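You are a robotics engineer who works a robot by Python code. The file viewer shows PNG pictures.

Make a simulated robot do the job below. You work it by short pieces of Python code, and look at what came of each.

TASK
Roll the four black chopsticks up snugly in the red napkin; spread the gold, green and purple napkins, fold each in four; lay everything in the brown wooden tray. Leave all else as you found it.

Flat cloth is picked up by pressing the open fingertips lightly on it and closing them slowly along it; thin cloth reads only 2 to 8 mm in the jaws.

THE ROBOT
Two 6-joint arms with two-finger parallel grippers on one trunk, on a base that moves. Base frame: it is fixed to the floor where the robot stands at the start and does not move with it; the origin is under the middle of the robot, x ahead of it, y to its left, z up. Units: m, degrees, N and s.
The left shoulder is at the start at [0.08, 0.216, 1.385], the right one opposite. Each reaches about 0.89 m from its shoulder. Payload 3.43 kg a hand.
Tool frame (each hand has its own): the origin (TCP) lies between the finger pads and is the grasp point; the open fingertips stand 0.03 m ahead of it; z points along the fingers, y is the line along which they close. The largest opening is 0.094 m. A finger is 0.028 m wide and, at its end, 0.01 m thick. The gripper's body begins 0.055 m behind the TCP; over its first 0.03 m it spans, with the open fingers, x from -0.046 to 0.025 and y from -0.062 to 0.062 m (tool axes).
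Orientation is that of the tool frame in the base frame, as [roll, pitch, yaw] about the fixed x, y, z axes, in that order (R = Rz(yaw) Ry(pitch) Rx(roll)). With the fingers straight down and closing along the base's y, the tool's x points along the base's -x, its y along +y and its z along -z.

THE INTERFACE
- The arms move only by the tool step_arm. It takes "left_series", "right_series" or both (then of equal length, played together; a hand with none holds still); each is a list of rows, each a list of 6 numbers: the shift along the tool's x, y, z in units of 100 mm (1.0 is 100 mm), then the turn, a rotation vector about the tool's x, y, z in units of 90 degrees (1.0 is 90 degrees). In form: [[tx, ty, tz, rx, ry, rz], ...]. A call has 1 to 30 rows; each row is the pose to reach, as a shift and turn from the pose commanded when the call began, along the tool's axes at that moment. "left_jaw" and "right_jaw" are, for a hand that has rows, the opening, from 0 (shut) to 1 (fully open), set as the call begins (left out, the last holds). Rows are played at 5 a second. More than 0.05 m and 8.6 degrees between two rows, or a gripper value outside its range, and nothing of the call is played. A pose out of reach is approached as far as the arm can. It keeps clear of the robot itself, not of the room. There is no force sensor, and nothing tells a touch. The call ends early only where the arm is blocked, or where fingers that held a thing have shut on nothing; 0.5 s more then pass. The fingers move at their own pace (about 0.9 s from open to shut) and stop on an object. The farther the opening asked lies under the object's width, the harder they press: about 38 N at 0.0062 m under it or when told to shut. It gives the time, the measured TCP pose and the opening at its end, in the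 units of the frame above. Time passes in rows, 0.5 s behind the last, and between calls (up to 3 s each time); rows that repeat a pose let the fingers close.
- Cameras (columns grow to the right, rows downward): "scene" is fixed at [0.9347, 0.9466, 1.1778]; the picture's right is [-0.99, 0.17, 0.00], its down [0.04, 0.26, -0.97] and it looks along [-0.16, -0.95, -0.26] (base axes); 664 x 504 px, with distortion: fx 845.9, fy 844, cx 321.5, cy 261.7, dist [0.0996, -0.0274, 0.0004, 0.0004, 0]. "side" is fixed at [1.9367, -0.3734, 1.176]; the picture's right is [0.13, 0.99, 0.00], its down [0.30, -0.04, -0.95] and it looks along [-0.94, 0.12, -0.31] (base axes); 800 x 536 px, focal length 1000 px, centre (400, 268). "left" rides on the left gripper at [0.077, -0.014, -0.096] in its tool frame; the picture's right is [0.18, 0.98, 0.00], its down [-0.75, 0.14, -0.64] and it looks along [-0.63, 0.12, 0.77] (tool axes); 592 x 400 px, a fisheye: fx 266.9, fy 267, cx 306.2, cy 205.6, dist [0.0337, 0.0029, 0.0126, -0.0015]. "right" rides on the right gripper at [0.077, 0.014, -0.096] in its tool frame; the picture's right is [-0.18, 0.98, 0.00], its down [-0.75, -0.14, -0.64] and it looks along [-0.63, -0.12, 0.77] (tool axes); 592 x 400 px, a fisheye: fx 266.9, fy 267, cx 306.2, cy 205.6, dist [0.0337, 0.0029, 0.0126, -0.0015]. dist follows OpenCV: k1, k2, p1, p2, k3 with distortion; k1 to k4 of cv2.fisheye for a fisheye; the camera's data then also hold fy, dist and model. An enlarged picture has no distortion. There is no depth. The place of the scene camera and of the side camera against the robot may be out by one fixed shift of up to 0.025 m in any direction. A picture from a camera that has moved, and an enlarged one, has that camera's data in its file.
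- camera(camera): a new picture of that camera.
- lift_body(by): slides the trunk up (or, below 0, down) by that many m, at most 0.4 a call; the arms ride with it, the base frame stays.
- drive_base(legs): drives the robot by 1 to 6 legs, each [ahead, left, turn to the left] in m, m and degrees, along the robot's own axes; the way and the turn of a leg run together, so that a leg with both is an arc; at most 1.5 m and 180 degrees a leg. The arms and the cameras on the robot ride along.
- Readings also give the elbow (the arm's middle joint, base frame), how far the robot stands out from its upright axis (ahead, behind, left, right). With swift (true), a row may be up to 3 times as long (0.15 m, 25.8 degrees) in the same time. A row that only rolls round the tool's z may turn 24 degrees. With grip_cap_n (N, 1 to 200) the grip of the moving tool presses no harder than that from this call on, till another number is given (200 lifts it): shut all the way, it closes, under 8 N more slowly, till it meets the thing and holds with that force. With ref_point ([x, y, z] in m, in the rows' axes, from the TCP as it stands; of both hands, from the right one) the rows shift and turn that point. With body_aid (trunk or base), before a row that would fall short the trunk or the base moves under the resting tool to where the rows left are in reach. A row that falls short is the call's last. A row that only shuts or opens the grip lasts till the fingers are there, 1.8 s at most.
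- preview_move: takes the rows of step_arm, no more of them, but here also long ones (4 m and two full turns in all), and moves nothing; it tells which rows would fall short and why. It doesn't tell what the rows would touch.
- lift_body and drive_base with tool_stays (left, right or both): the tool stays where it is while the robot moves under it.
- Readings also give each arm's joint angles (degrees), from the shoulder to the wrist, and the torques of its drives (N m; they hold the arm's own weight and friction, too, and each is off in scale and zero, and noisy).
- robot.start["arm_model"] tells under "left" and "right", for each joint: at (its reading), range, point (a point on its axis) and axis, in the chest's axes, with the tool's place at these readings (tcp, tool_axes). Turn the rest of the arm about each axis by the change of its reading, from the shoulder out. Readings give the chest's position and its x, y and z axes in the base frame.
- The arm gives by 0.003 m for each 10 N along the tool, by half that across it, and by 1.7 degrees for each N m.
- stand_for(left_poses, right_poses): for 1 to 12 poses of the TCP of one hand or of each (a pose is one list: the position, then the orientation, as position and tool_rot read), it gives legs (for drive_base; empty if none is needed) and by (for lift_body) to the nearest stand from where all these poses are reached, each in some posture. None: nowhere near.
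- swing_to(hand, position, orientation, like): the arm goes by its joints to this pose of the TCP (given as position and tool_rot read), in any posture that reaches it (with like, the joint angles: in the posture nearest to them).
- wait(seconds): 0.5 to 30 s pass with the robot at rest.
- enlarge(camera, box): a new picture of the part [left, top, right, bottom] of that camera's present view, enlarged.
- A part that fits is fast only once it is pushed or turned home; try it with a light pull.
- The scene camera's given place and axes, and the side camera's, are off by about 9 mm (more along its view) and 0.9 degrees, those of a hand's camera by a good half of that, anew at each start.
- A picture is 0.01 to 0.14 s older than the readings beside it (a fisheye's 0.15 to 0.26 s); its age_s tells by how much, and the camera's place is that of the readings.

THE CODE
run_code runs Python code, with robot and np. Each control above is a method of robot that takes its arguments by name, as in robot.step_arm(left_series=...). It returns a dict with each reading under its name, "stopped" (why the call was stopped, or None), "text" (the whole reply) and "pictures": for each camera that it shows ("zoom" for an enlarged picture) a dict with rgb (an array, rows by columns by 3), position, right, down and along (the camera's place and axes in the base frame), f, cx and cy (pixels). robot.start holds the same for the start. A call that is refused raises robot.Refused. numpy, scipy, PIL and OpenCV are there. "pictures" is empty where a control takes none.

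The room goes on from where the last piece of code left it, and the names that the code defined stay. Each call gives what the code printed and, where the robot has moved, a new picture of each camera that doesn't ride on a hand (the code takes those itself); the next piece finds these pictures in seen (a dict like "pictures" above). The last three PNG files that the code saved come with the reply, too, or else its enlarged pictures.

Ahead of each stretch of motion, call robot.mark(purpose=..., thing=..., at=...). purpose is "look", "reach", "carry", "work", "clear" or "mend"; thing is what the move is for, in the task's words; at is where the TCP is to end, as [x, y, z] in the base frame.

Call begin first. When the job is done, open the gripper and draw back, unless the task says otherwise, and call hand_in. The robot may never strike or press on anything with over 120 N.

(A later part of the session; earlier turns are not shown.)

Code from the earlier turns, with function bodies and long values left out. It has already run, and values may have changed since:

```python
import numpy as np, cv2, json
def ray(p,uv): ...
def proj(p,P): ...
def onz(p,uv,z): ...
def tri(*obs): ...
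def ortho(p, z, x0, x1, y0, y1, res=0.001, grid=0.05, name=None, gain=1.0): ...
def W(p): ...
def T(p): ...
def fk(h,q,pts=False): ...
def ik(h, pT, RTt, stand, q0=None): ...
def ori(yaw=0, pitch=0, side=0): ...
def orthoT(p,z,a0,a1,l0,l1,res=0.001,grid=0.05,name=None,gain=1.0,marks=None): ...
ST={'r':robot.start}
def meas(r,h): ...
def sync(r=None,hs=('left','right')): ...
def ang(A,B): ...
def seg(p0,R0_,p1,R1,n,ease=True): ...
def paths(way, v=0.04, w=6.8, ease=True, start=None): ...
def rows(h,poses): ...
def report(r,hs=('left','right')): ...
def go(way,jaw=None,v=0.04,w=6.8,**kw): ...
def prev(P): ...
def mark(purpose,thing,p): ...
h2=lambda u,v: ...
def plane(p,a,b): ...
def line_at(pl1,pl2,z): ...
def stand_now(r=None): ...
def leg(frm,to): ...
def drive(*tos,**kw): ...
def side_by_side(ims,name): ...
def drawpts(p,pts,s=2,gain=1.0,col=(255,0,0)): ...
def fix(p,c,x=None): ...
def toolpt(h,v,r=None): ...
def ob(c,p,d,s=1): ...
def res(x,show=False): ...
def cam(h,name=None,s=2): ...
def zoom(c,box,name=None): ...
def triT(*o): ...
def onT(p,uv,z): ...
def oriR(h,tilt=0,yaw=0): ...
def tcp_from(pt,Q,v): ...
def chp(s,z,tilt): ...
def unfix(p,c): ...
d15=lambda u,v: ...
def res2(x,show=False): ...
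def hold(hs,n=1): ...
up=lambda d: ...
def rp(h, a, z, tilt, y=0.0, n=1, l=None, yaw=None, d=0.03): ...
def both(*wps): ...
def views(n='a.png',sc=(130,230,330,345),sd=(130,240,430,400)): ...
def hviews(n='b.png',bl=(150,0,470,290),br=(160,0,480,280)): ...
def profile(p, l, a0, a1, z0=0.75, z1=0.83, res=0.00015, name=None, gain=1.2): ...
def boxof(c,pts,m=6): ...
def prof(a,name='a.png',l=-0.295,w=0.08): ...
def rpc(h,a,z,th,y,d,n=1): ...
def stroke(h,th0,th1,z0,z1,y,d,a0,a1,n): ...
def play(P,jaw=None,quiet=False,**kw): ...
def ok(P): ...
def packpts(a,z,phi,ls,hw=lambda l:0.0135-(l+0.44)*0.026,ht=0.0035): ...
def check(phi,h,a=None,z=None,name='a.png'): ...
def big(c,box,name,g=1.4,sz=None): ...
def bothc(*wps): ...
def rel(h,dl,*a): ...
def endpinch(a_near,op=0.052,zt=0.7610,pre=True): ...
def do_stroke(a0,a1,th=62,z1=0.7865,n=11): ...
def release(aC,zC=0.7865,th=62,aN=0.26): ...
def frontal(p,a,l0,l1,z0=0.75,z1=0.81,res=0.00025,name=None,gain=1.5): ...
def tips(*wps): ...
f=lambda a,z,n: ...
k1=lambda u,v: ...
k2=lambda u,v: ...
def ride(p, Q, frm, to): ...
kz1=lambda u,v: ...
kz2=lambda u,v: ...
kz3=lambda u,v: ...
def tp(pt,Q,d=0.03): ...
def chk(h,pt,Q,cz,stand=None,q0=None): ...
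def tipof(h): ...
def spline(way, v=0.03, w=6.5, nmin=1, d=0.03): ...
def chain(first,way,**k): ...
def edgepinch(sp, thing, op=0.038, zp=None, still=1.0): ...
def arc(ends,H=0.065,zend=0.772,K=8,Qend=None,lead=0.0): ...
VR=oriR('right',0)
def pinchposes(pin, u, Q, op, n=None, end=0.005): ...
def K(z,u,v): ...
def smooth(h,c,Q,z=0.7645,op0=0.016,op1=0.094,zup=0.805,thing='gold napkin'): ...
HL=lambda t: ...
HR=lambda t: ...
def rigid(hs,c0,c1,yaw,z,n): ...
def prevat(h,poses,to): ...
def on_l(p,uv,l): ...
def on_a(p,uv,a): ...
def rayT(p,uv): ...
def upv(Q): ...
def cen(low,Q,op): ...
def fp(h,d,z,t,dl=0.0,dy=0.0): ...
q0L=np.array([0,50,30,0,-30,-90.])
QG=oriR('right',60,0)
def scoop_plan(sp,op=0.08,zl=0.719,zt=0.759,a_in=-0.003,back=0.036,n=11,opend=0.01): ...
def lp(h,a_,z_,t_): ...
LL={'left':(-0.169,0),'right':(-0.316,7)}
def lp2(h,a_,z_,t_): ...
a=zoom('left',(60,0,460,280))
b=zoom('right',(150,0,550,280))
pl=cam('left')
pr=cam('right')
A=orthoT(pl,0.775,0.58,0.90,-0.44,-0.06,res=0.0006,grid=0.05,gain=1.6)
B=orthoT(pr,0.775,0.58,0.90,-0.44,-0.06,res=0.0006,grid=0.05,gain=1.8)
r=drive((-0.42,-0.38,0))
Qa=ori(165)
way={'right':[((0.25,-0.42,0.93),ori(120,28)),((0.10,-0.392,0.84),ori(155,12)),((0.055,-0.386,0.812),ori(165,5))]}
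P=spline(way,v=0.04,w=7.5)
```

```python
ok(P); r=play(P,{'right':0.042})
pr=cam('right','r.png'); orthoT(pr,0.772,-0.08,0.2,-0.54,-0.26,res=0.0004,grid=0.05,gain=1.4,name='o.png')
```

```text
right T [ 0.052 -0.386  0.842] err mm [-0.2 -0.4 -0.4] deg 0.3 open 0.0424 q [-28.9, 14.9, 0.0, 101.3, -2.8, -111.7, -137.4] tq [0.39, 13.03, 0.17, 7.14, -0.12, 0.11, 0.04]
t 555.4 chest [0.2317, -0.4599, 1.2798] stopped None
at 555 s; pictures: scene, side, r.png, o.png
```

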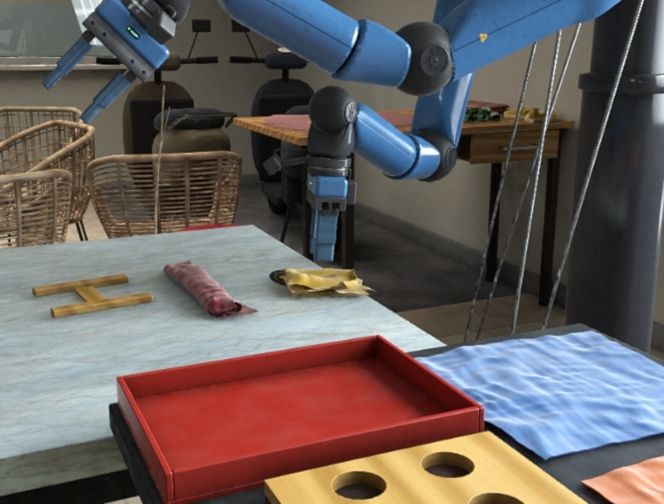

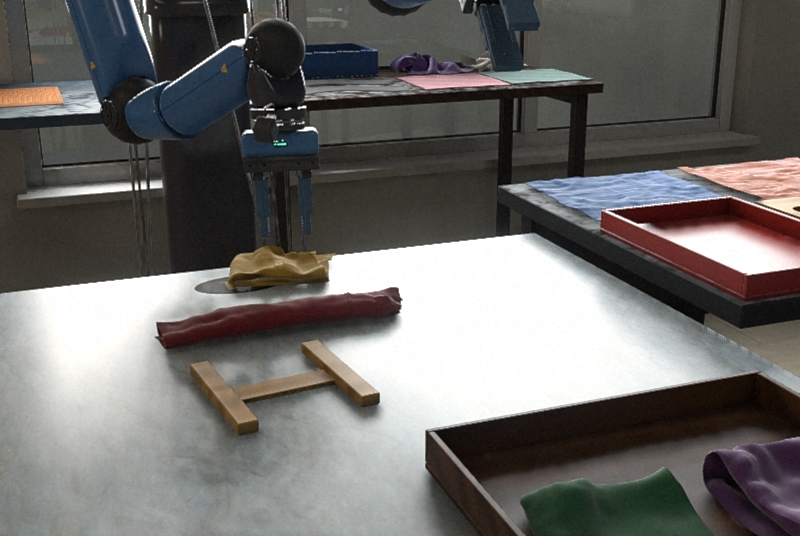

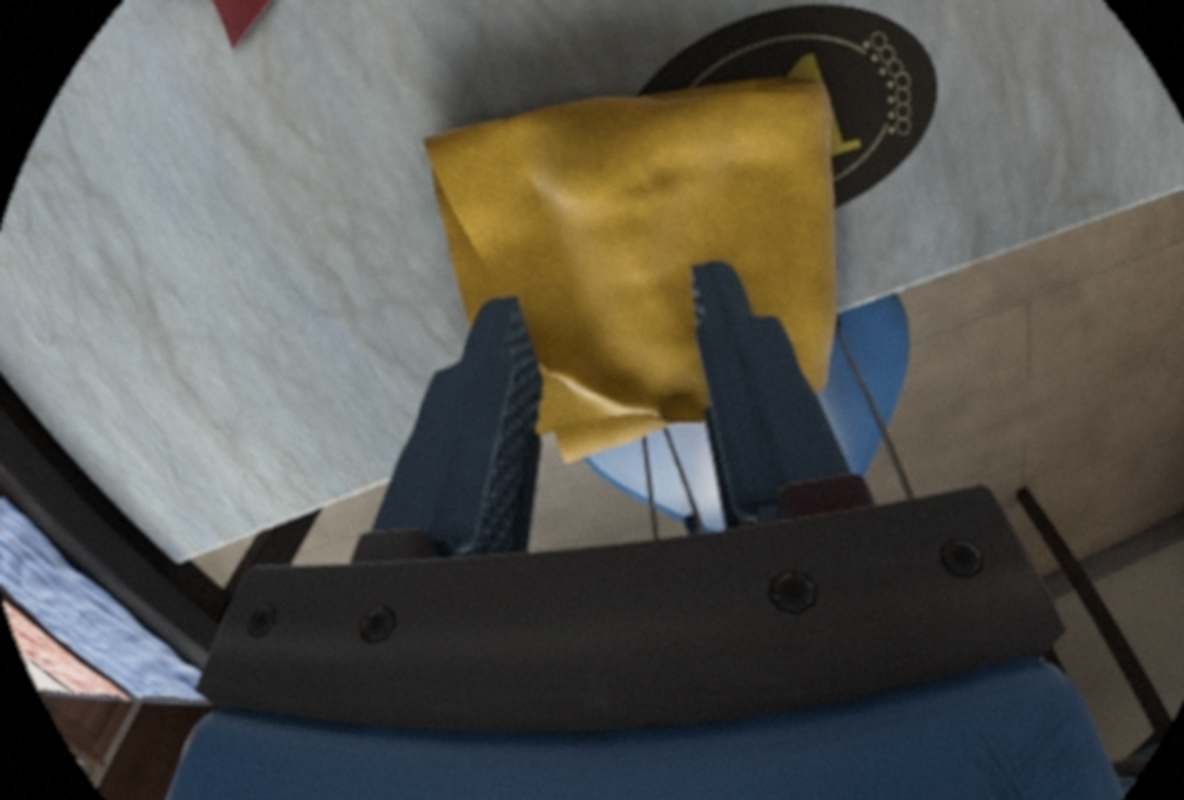

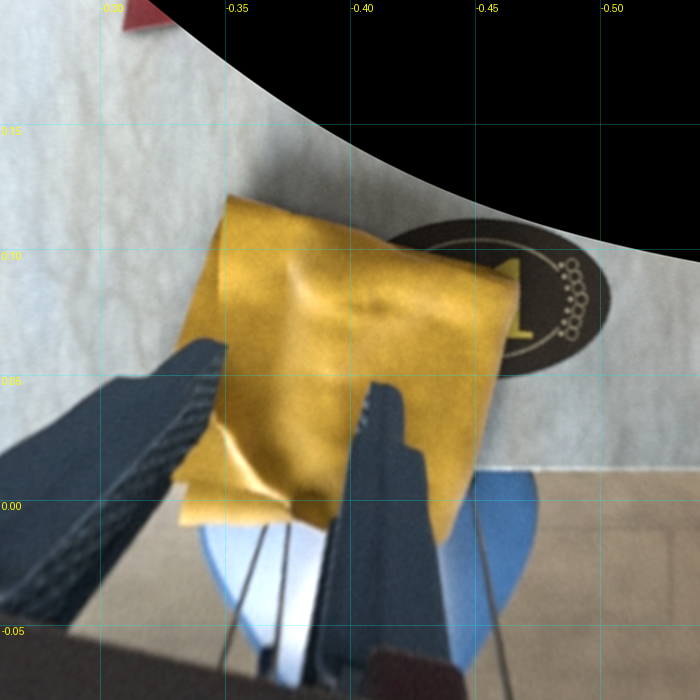

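```python
zq=0.7612; c0=np.array([0.053,-0.385]); c1=np.array([0.038,-0.39])
P=spline({'right':[((*c0,0.79),Qa),((*c0,zq),Qa)]},v=0.015)
D=[P['right'][-1]]
for i in range(1,16):
    s=i/15; s=0.5*s+0.5*(3*s*s-2*s**3); Q=ori(165-75*s); c=c0+(c1-c0)*s**2
    D.append((tp((*c,zq),Q),Q))
P={'right':P['right']+D}; ok(P); mark('work','gold napkin',P['right'][-1][0]); r=play(P)
pr=cam('right'); orthoT(pr,0.770,-0.08,0.2,-0.54,-0.26,res=0.0004,grid=0.05,gain=1.4,name='o.png')
views('a.png',(260,235,400,320),(190,210,370,320))
```

```text
right T [ 0.039 -0.391  0.792] err mm [ 0.7 -0.5  1.1] deg 0.1 open 0.0424 q [-28.1, 13.1, 0.0, 94.7, -0.2, -107.8, -61.9] tq [0.29, 11.6, 0.14, 5.41, -0.35, -0.21, 0.12]
t 560.1 chest [0.2315, -0.4599, 1.2798] stopped None
at 560 s; pictures: scene, side, o.png, a.png
```

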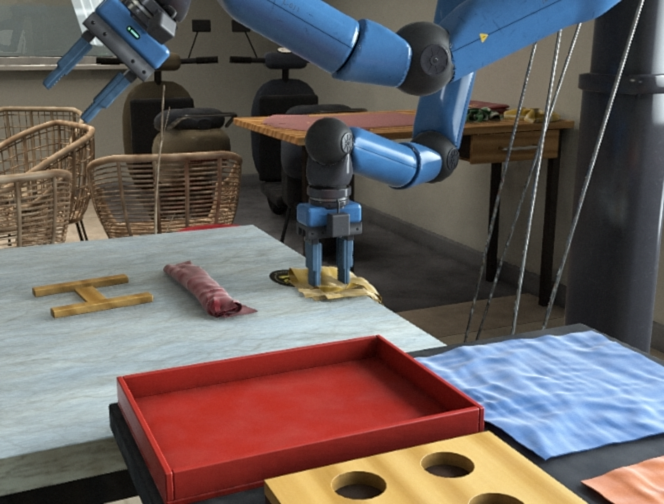

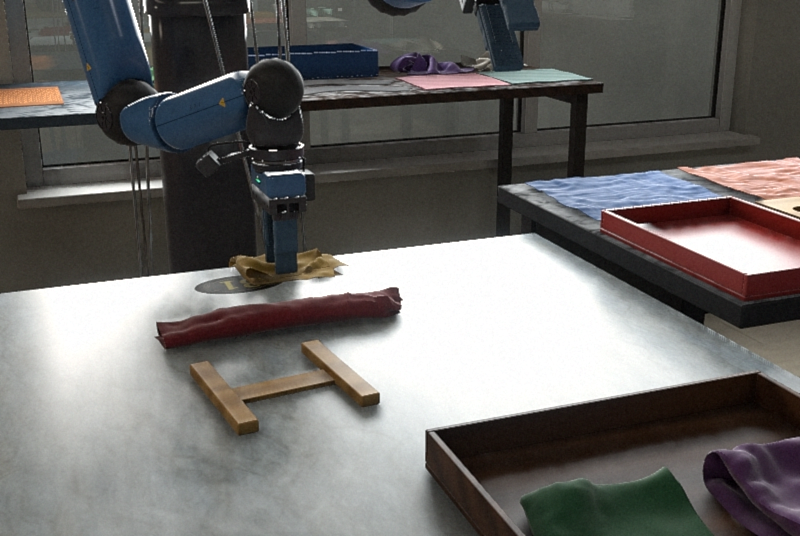

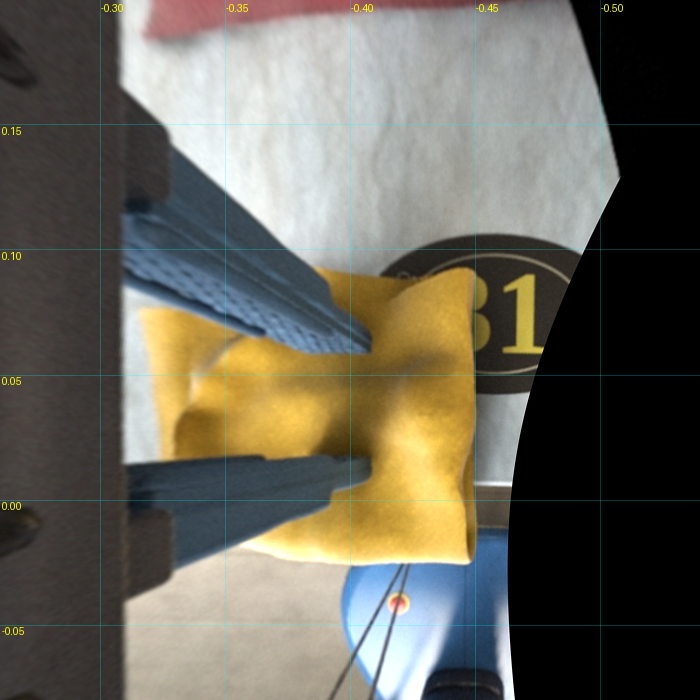

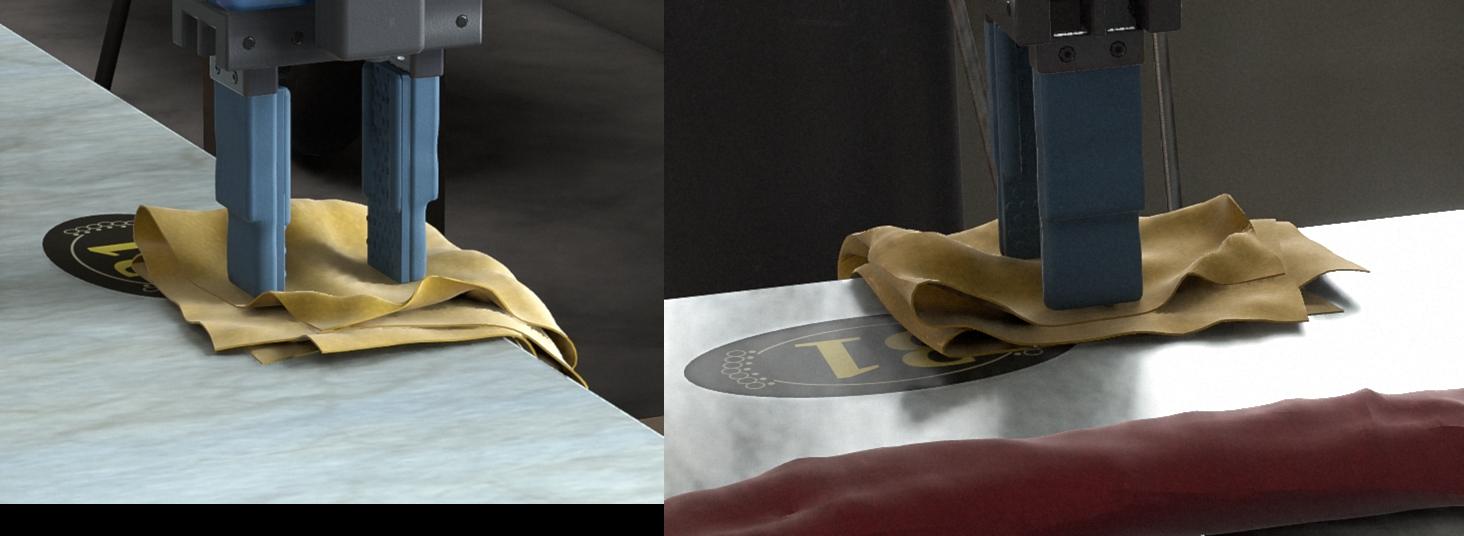

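```python
t=tipof('right'); t2=t+[0.006,0,0]
play(paths({'right':[(tp(t2,VR),VR,2),(tp(t2,VR),VR,1)]}),quiet=True)
h='right'; l=-0.387
way={h:[((0.043,-0.39,0.795),oriR(h,6)),((0.003,l,0.83),oriR(h,35)),((-0.038,l,0.80),oriR(h,58)),((-0.033,l,0.766),oriR(h,60))]}
P=spline(way,v=0.025); ok(P); mark('reach','gold napkin',tp((0,l,0.765),QG))
play({h:P[h][:3]},quiet=True)
r=play({h:P[h][3:]},{'right':0.08})
b=zoom('right',(130,20,470,300),'b.png')
z1=big('scene',(260,220,430,330),'a.png',g=1.2)
```

```text
Traceback (most recent call last):
  File "code187", line 5, in <module>
    P=spline(way,v=0.025); ok(P); mark('reach','gold napkin',tp((0,l,0.765),QG))
                           ~~^^^
  File "code37", line 20, in ok
    if 'every row is in reach' not in t: raise RuntimeError(t)
                                         ^^^^^^^^^^^^^^^^^^^^^
RuntimeError: right hand would fall short: row 12, 13, 14 (row 12: the arm would meet the robot's body; short by 0.006 m and 2.0 degrees; no clear posture reaches the last pose from here; it does with the base 0.0 m ahead and 0.1 to the left; it does with the tool turned by [-8.0, 9.0, -9.0] degrees about the base axes; with body_aid the robot looks for a place from which the rows are in reach)
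at 561 s; pictures: scene, side
```

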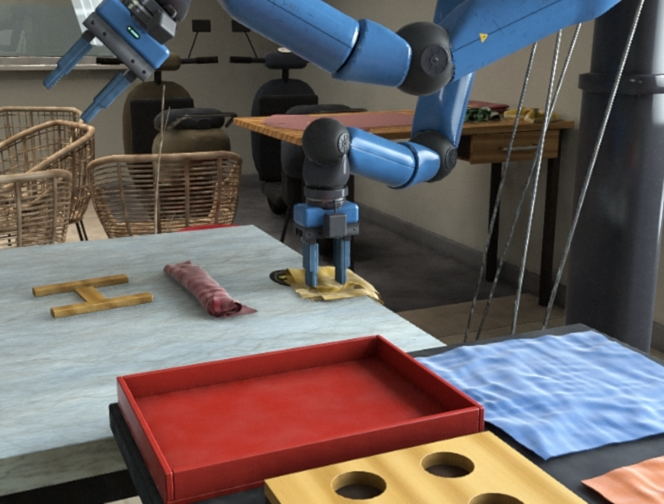

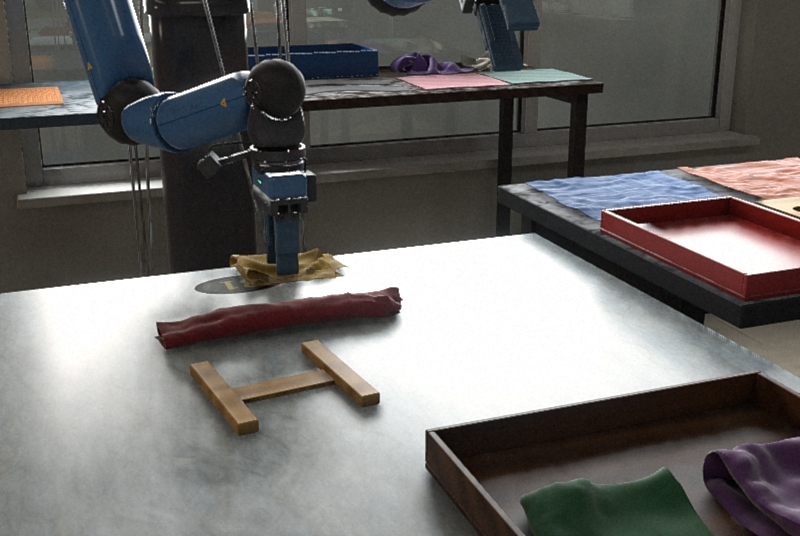

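```python
QG=oriR('right',60,8)
way={h:[((0.044,-0.39,0.795),oriR(h,6)),((0.012,l,0.828),oriR(h,35,4)),((-0.018,l-0.002,0.80),oriR(h,57,8)),((-0.018,l-0.002,0.762),QG)]}
P=spline(way,v=0.025); ok(P); mark('reach','gold napkin',tp((0,l,0.765),QG))
play({h:P[h][:3]},quiet=True)
r=play({h:P[h][3:]},{'right':0.08})
b=zoom('right',(130,20,470,300),'b.png')
z1=big('scene',(260,220,430,330),'a.png',g=1.2)
```

```text
right T [-0.044 -0.393  0.776] err mm [ 0.2 -0.4 -0.5] deg 0.1 open 0.0804 q [-55.1, -21.9, 0.0, 109.3, -53.4, -52.3, -22.3] tq [0.18, 2.08, 0.12, 8.22, -0.77, 0.44, -0.05]
t 564.5 chest [0.2318, -0.4601, 1.2798] stopped None
at 565 s; pictures: scene, side, b.png, a.png
```

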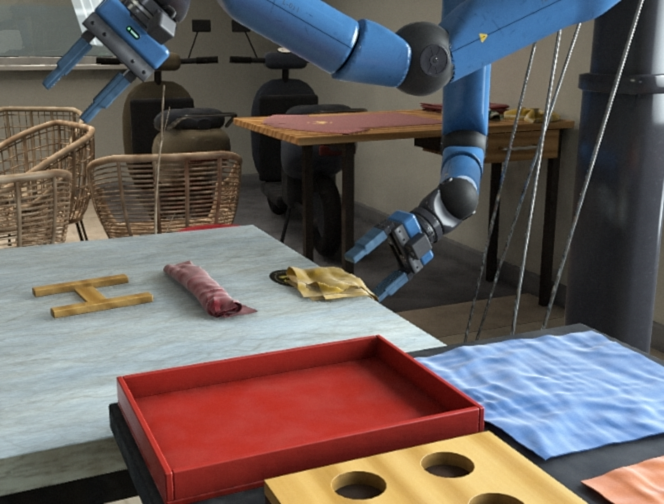

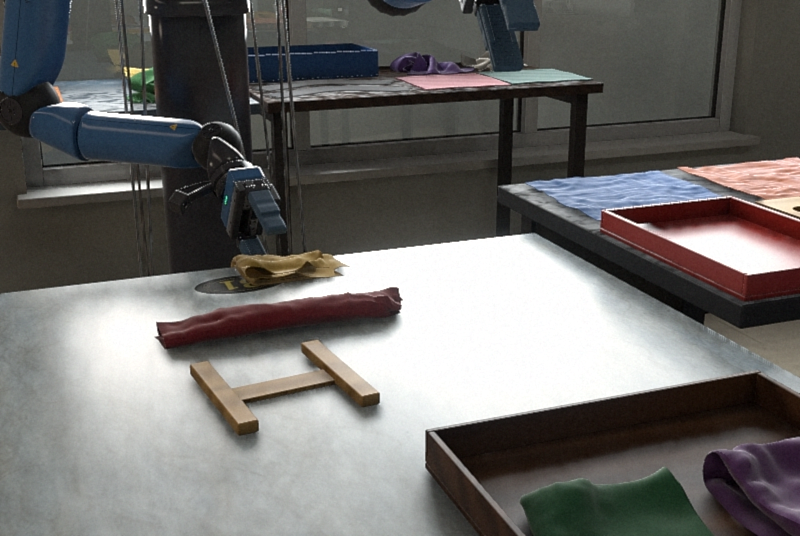

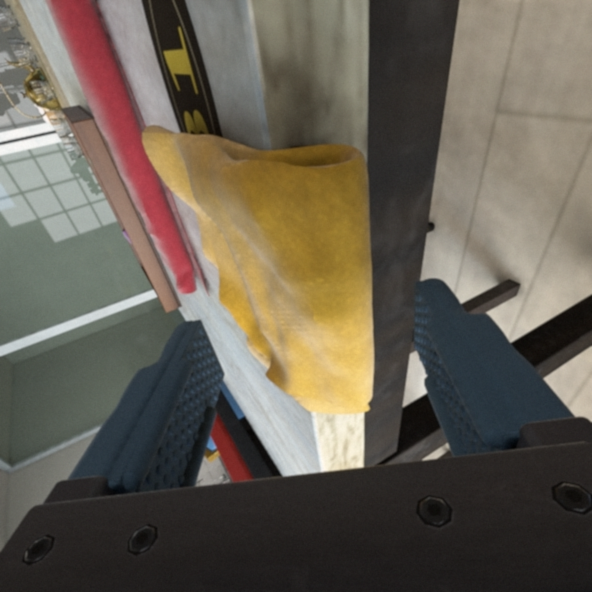

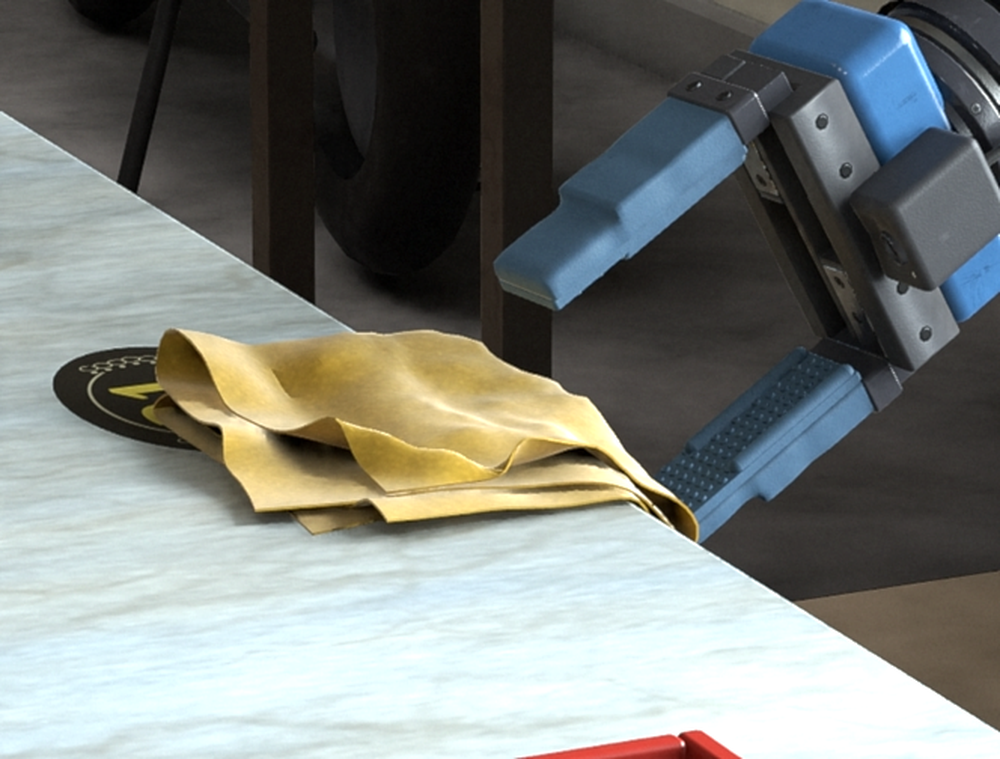

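```python
print(triT(K(z1,697,540),(b,(369,408))))
for uv,l_ in (((362,150),-0.448),((371,230),-0.415),((373,290),-0.388),((374,340),-0.36),((369,408),-0.32)):
    print(uv,on_l(b,uv,l_),on_a(b,uv,-0.015),on_a(b,uv,-0.02))
print('edge',onT(b,(270,148),0.759),onT(b,(313,420),0.759))
```

```text
(array([-0.026, -0.332,  0.738]), [0.0003, 0.0003])
(362, 150) [-0.023 -0.448  0.74 ] [-0.015 -0.446  0.734] [-0.02  -0.447  0.737]
(371, 230) [-0.006 -0.415  0.723] [-0.015 -0.42   0.73 ] [-0.02  -0.422  0.734]
(373, 290) [-0.008 -0.388  0.722] [-0.015 -0.394  0.728] [-0.02  -0.398  0.732]
(374, 340) [-0.01  -0.36   0.723] [-0.015 -0.365  0.727] [-0.02  -0.371  0.731]
(369, 408) [-0.018 -0.32   0.732] [-0.015 -0.315  0.73 ] [-0.02  -0.322  0.733]
edge [[-0.002 -0.45   0.759]] [[ 0.003 -0.306  0.759]]
at 565 s; pictures: none, as the robot has not moved
```

```python
for uv in ((369,10),(367,130),(365,430),(366,465)): print(uv,on_a(b,uv,0.002),on_a(b,uv,0.005))
for uv in ((252,10),(268,130),(314,430)): print('top',uv,on_a(b,uv,0.002),on_a(b,uv,0.005))
for uv in ((457,10),(440,200),(405,440)): print('apron',uv,on_a(b,uv,0.03),on_a(b,uv,0.05))
pl=cam('left','l.png')
```

```text
(369, 10) [ 0.002 -0.475  0.718] [ 0.005 -0.475  0.716]
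(367, 130) [ 0.002 -0.447  0.719] [ 0.005 -0.446  0.717]
(365, 430) [ 0.002 -0.265  0.72 ] [ 0.005 -0.26   0.717]
(366, 465) [ 0.002 -0.214  0.719] [ 0.005 -0.207  0.716]
top (252, 10) [ 0.002 -0.479  0.756] [ 0.005 -0.479  0.754]
top (268, 130) [ 0.002 -0.454  0.757] [ 0.005 -0.453  0.756]
top (314, 430) [ 0.002 -0.298  0.76 ] [ 0.005 -0.293  0.759]
apron (457, 10) [ 0.03  -0.472  0.652] [ 0.05  -0.471  0.631]
apron (440, 200) [ 0.03  -0.398  0.645] [ 0.05  -0.387  0.623]
apron (405, 440) [ 0.03  -0.154  0.644] [ 0.05  -0.111  0.622]
at 565 s; pictures: l.png
```

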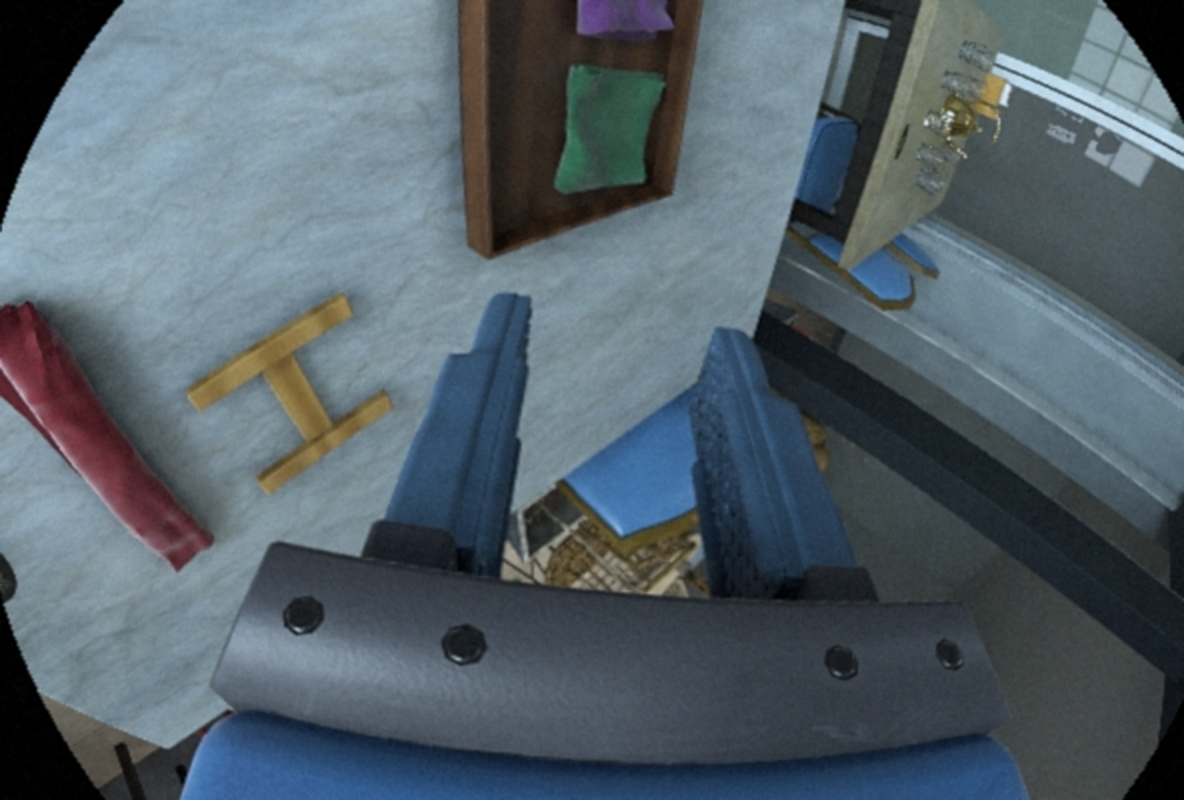

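```python
lg=-0.388
lows=[(-0.032,lg-0.004,0.714),(-0.002,lg,0.713),(-0.0015,lg,0.728),(-0.002,lg,0.757)]
P=spline({'right':[(cen(p,QG,0.08),QG) for p in lows]},v=0.008); ok(P)
r=play(P)
b=zoom('right',(130,20,470,300),'b.png')
z1=big('scene',(260,220,430,330),'a.png',g=1.2)
```

```text
right T [-0.007 -0.389  0.807] err mm [ 0.5 -0.5  0.3] deg 0.1 open 0.0804 q [-48.4, -18.4, 0.0, 112.4, -45.9, -51.4, -34.2] tq [0.43, 3.04, 0.2, 7.86, -0.74, 0.64, 0.03]
t 567.6 chest [0.2317, -0.4601, 1.2798] stopped None
at 568 s; pictures: scene, side, b.png, a.png
```

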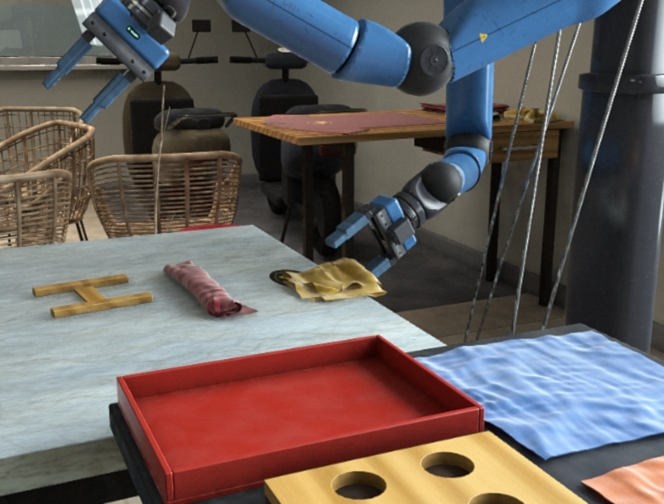

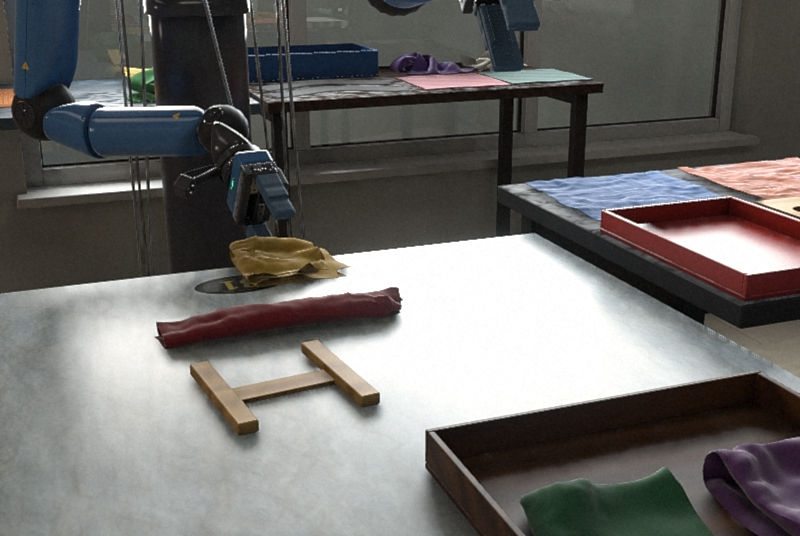

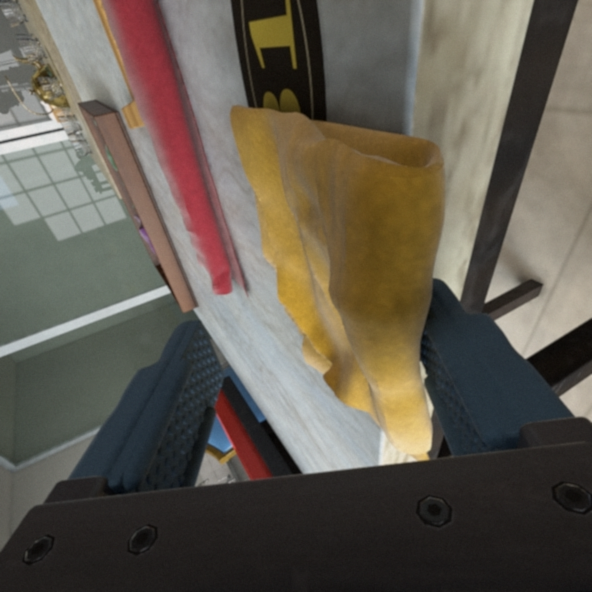

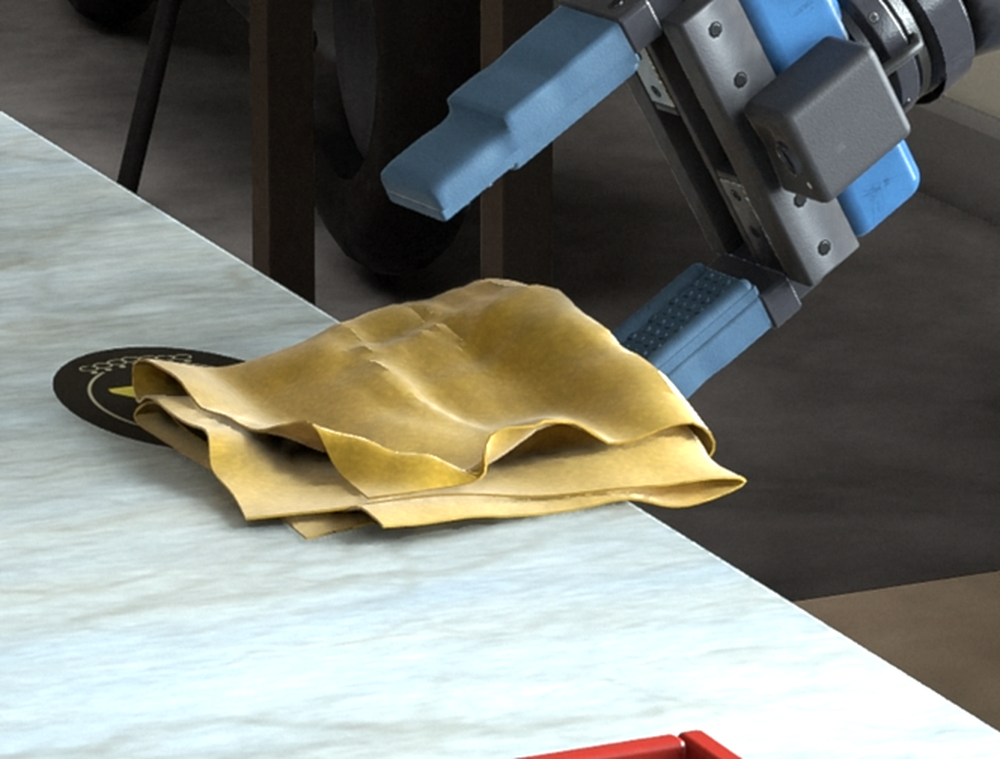

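```python
n=22; R2=[]
for i in range(1,n+1):
    s=i/n; R2.append((tp(cen((-0.002+0.004*s**2,lg,0.757+0.007*s),QG,0.08-0.068*s),QG),QG))
ok({'right':R2}); mark('reach','gold napkin',R2[-1][0]); r=play({'right':R2},{'right':0},grip_cap_n=7.5)
r=play({'right':[R2[-1]]*3},{'right':0},grip_cap_n=28)
b=zoom('right',(130,20,470,300),'b.png')
z1=big('scene',(260,220,430,330),'a.png',g=1.2)
```

```text
right T [-0.021 -0.392  0.784] err mm [ 0.1 -0.8  0. ] deg 0.2 open 0.0096 q [-50.4, -19.7, 0.0, 109.4, -49.4, -50.1, -28.5] tq [0.42, 2.24, 0.06, 8.18, -0.86, 0.64, 0.07]
t 572.7 chest [0.2317, -0.4601, 1.2798] stopped None
right T [-0.02  -0.392  0.785] err mm [ 0.7 -0.6  0.4] deg 0.2 open 0.006 q [-50.3, -19.6, 0.0, 109.5, -49.2, -50.2, -28.7] tq [0.35, 3.05, 0.04, 7.97, -0.85, 0.6, 0.03]
t 573.8 chest [0.2318, -0.46, 1.2798] stopped None
at 574 s; pictures: scene, side, b.png, a.png
```

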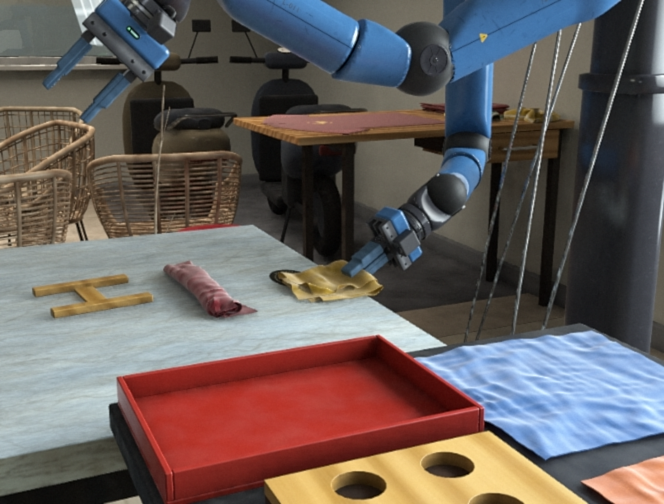

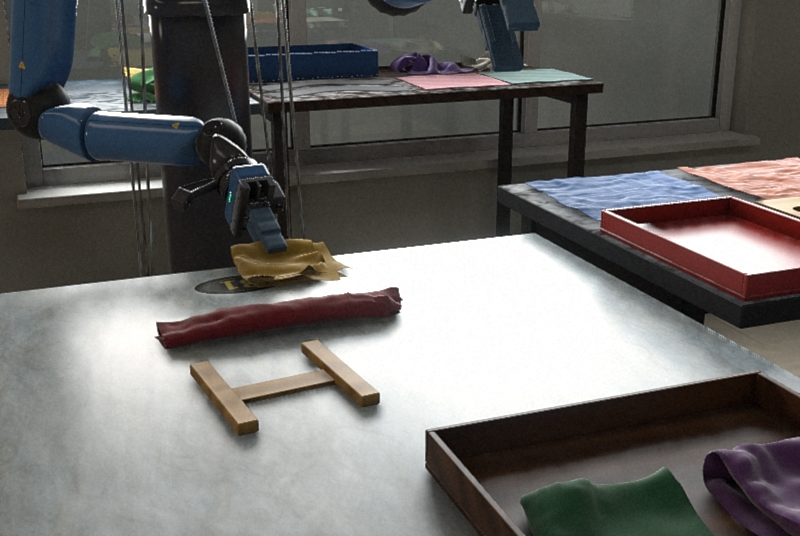

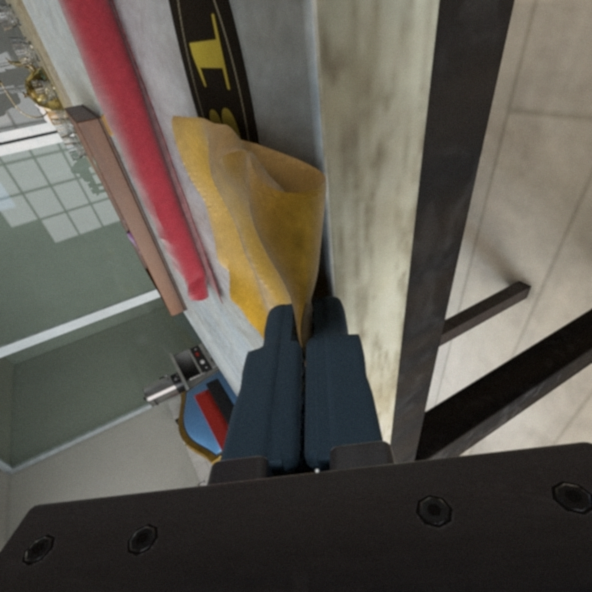

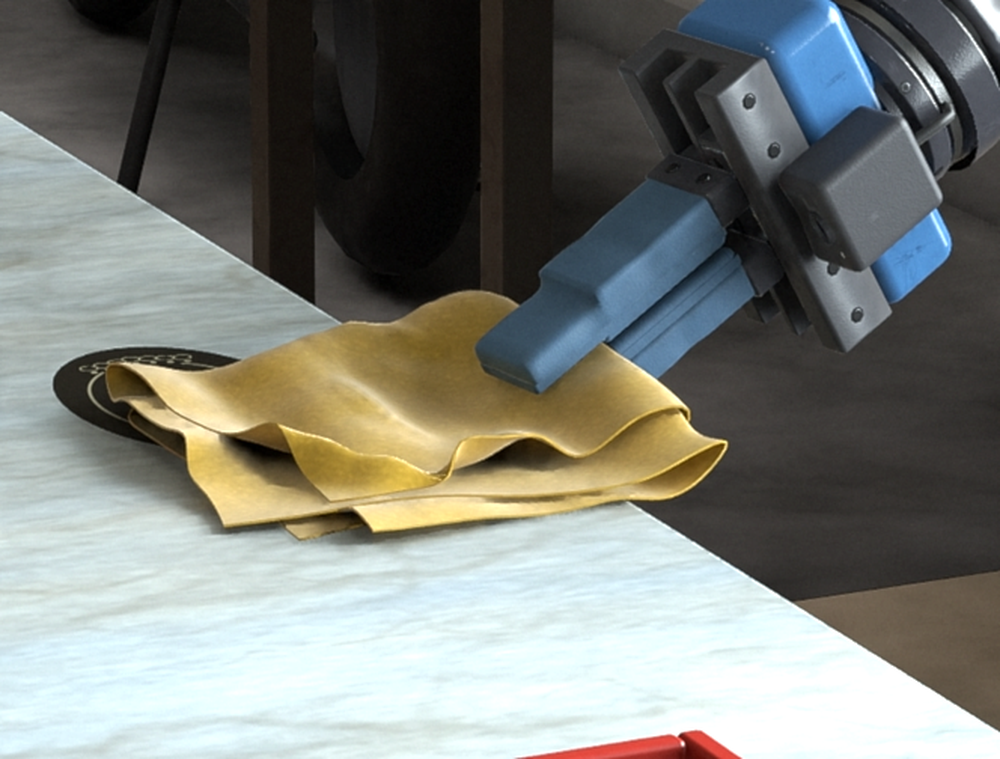

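```python
St=(-0.142,-0.41,12); S0=stand_now()
tgt=((0.828,-0.322,0.905+0.23),oriR('right',85,8))
print(chk('right',(0.828,-0.322,0.905),tgt[1],1.05,St+(1.05,),q0L),chk('right',(0.828,-0.322,0.878),oriR('right',84,8),1.05,St+(1.05,),q0L),chk('right',(0.735,-0.322,0.805),oriR('right',45,8),1.05,St+(1.05,),q0L))
pre=ride(*tgt,S0,St); print(pre[0])
way={'right':[((0.025,-0.39,0.80),oriR('right',64,8)),((0.07,-0.398,0.86),oriR('right',70,7)),((0.19,-0.42,0.945),oriR('right',75,4)),pre]}
P=spline(way,v=0.025); ok(P); n=len(P['right'])
k_=next(i for i in range(n) if P['right'][i][0][2]>0.895)
mark('carry','gold napkin',tp((0.735,-0.322,0.805),oriR('right',45,8)))
r=play({'right':P['right'][:k_+1]},quiet=True)
z1=big('scene',(170,150,400,330),'a.png',g=1.2); z2=big('side',(170,130,400,320),'c.png',g=1.5)
if r['right_opening']>0.0015 and not r['stopped']:
    r=play({'right':P['right'][k_+1:]})
b=zoom('right',(150,0,550,280),'b.png')
```

```text
(array([-10.,  65.,  30., -53., -18., -37.]), 0.0, array([ 0.3 , -0.47,  0.93])) (array([-10.,  66.,  24., -66., -15., -23.]), 0.0, array([ 0.3 , -0.47,  0.94])) (array([-12.,  60.,  49., -12., -66., -74.]), 0.0, array([ 0.29, -0.47,  0.9 ]))
[ 0.546 -0.496  1.135]
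right T [ 0.517 -0.493  1.137] err mm [ 0.8  0.2 -0.4] deg 0.1 open 0.006 q [-9.9, 65.9, 0.0, 29.0, -54.8, -17.2, -35.3] tq [0.54, 27.01, 0.1, 8.32, -0.45, 0.88, 0.05]
t 582.7 chest [0.2319, -0.46, 1.2798] stopped None
at 583 s; pictures: scene, side, a.png, c.png, b.png
```

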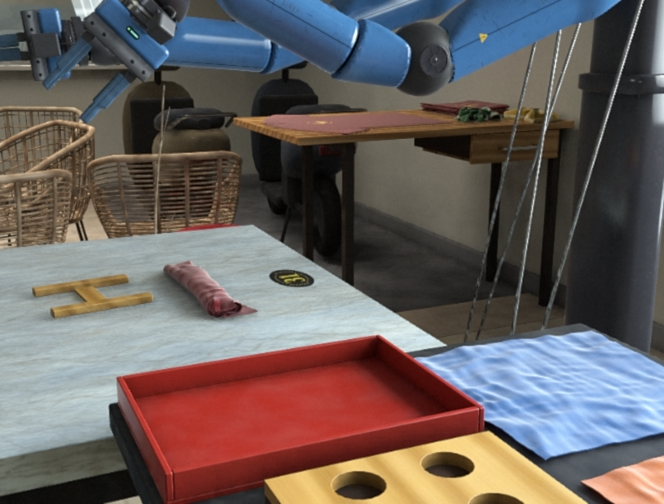

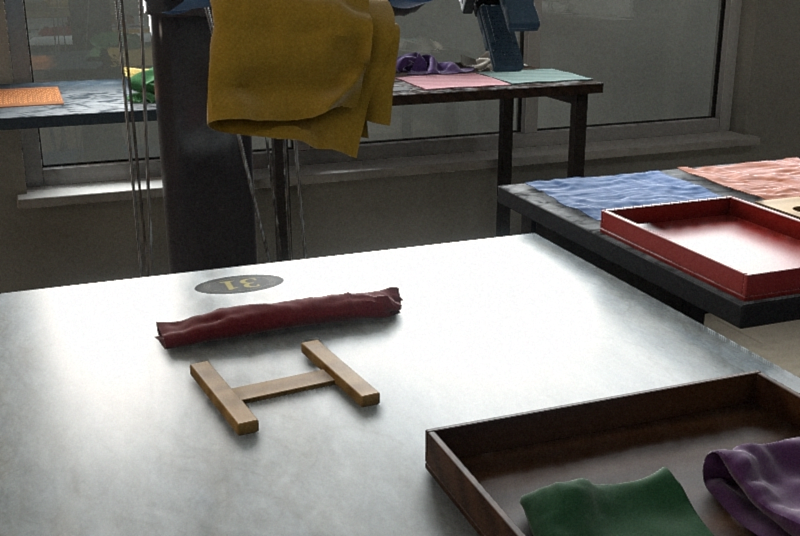

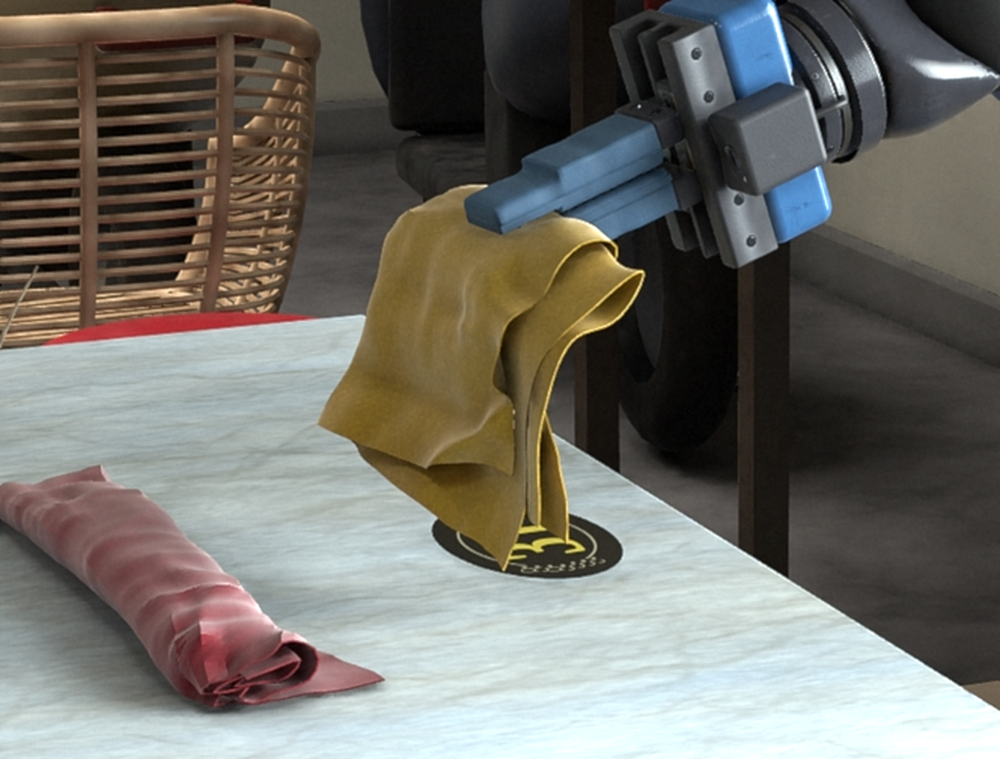

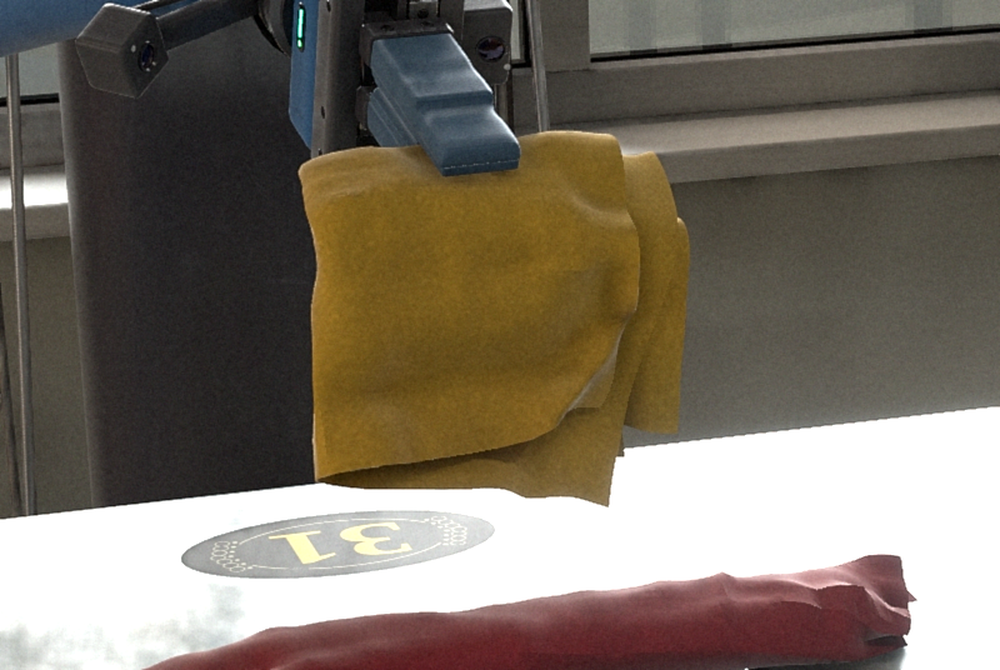

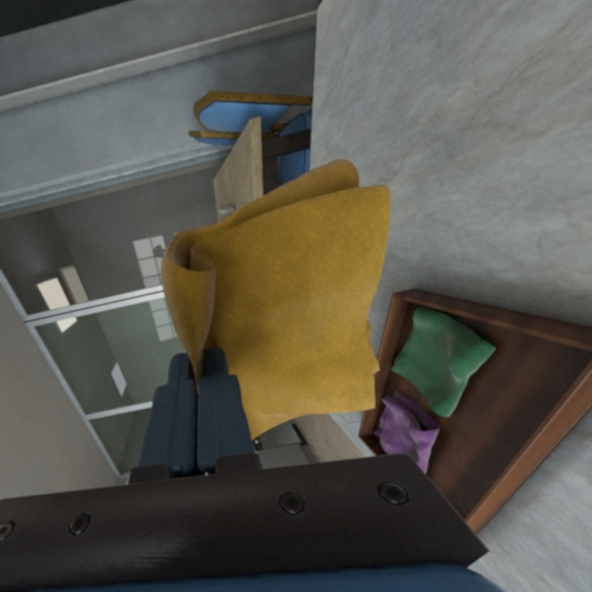

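```python
r=drive(St); report(r)
if not r['stopped']:
    r=robot.lift_body(by=1.05-r['chest position'][2]); ST['r']=r; sync(r); report(r); print(tipof('left'),tipof('right'))
pl=cam('left','l.png'); b=zoom('right',(150,0,590,300),'b.png')
```

```text
legs [[ 0.275 -0.059 12.   ]] stand [-0.147 -0.41  12.8    1.28 ] stopped None
left T [ 0.66  -0.106  1.1  ] err mm [0. 0. 0.] deg 0.0 open 0.0456 q [-7.0, 59.3, 0.0, 58.7, 0.8, -72.1, -91.1] tq [0.45, 26.03, 0.42, 7.51, 0.05, 0.9, 0.01]
right T [ 0.798 -0.314  1.137] err mm [0. 0. 0.] deg 0.0 open 0.006 q [-9.9, 65.9, 0.0, 29.0, -54.7, -17.2, -35.3] tq [0.19, 26.64, 0.09, 8.68, -0.49, 0.75, 0.1]
t 587.3 chest [0.5099, -0.4228, 1.2798] stopped None
left T [ 0.659 -0.107  0.872] err mm [0. 0. 0.] deg 0.0 open 0.0456 q [-7.0, 59.5, 0.0, 58.6, 0.9, -72.1, -91.1] tq [0.77, 25.8, 0.46, 7.47, 0.03, 1.03, -0.05]
right T [ 0.797 -0.315  0.908] err mm [0. 0. 0.] deg 0.0 open 0.006 q [-9.9, 65.8, 0.0, 29.3, -54.0, -17.3, -36.1] tq [-0.08, 27.2, 0.01, 8.37, -0.46, 0.77, 0.1]
t 590.7 chest [0.5089, -0.4235, 1.0494] stopped None
[ 0.681 -0.105  0.851] [ 0.827 -0.31   0.905]
at 591 s; pictures: scene, side, l.png, b.png
```

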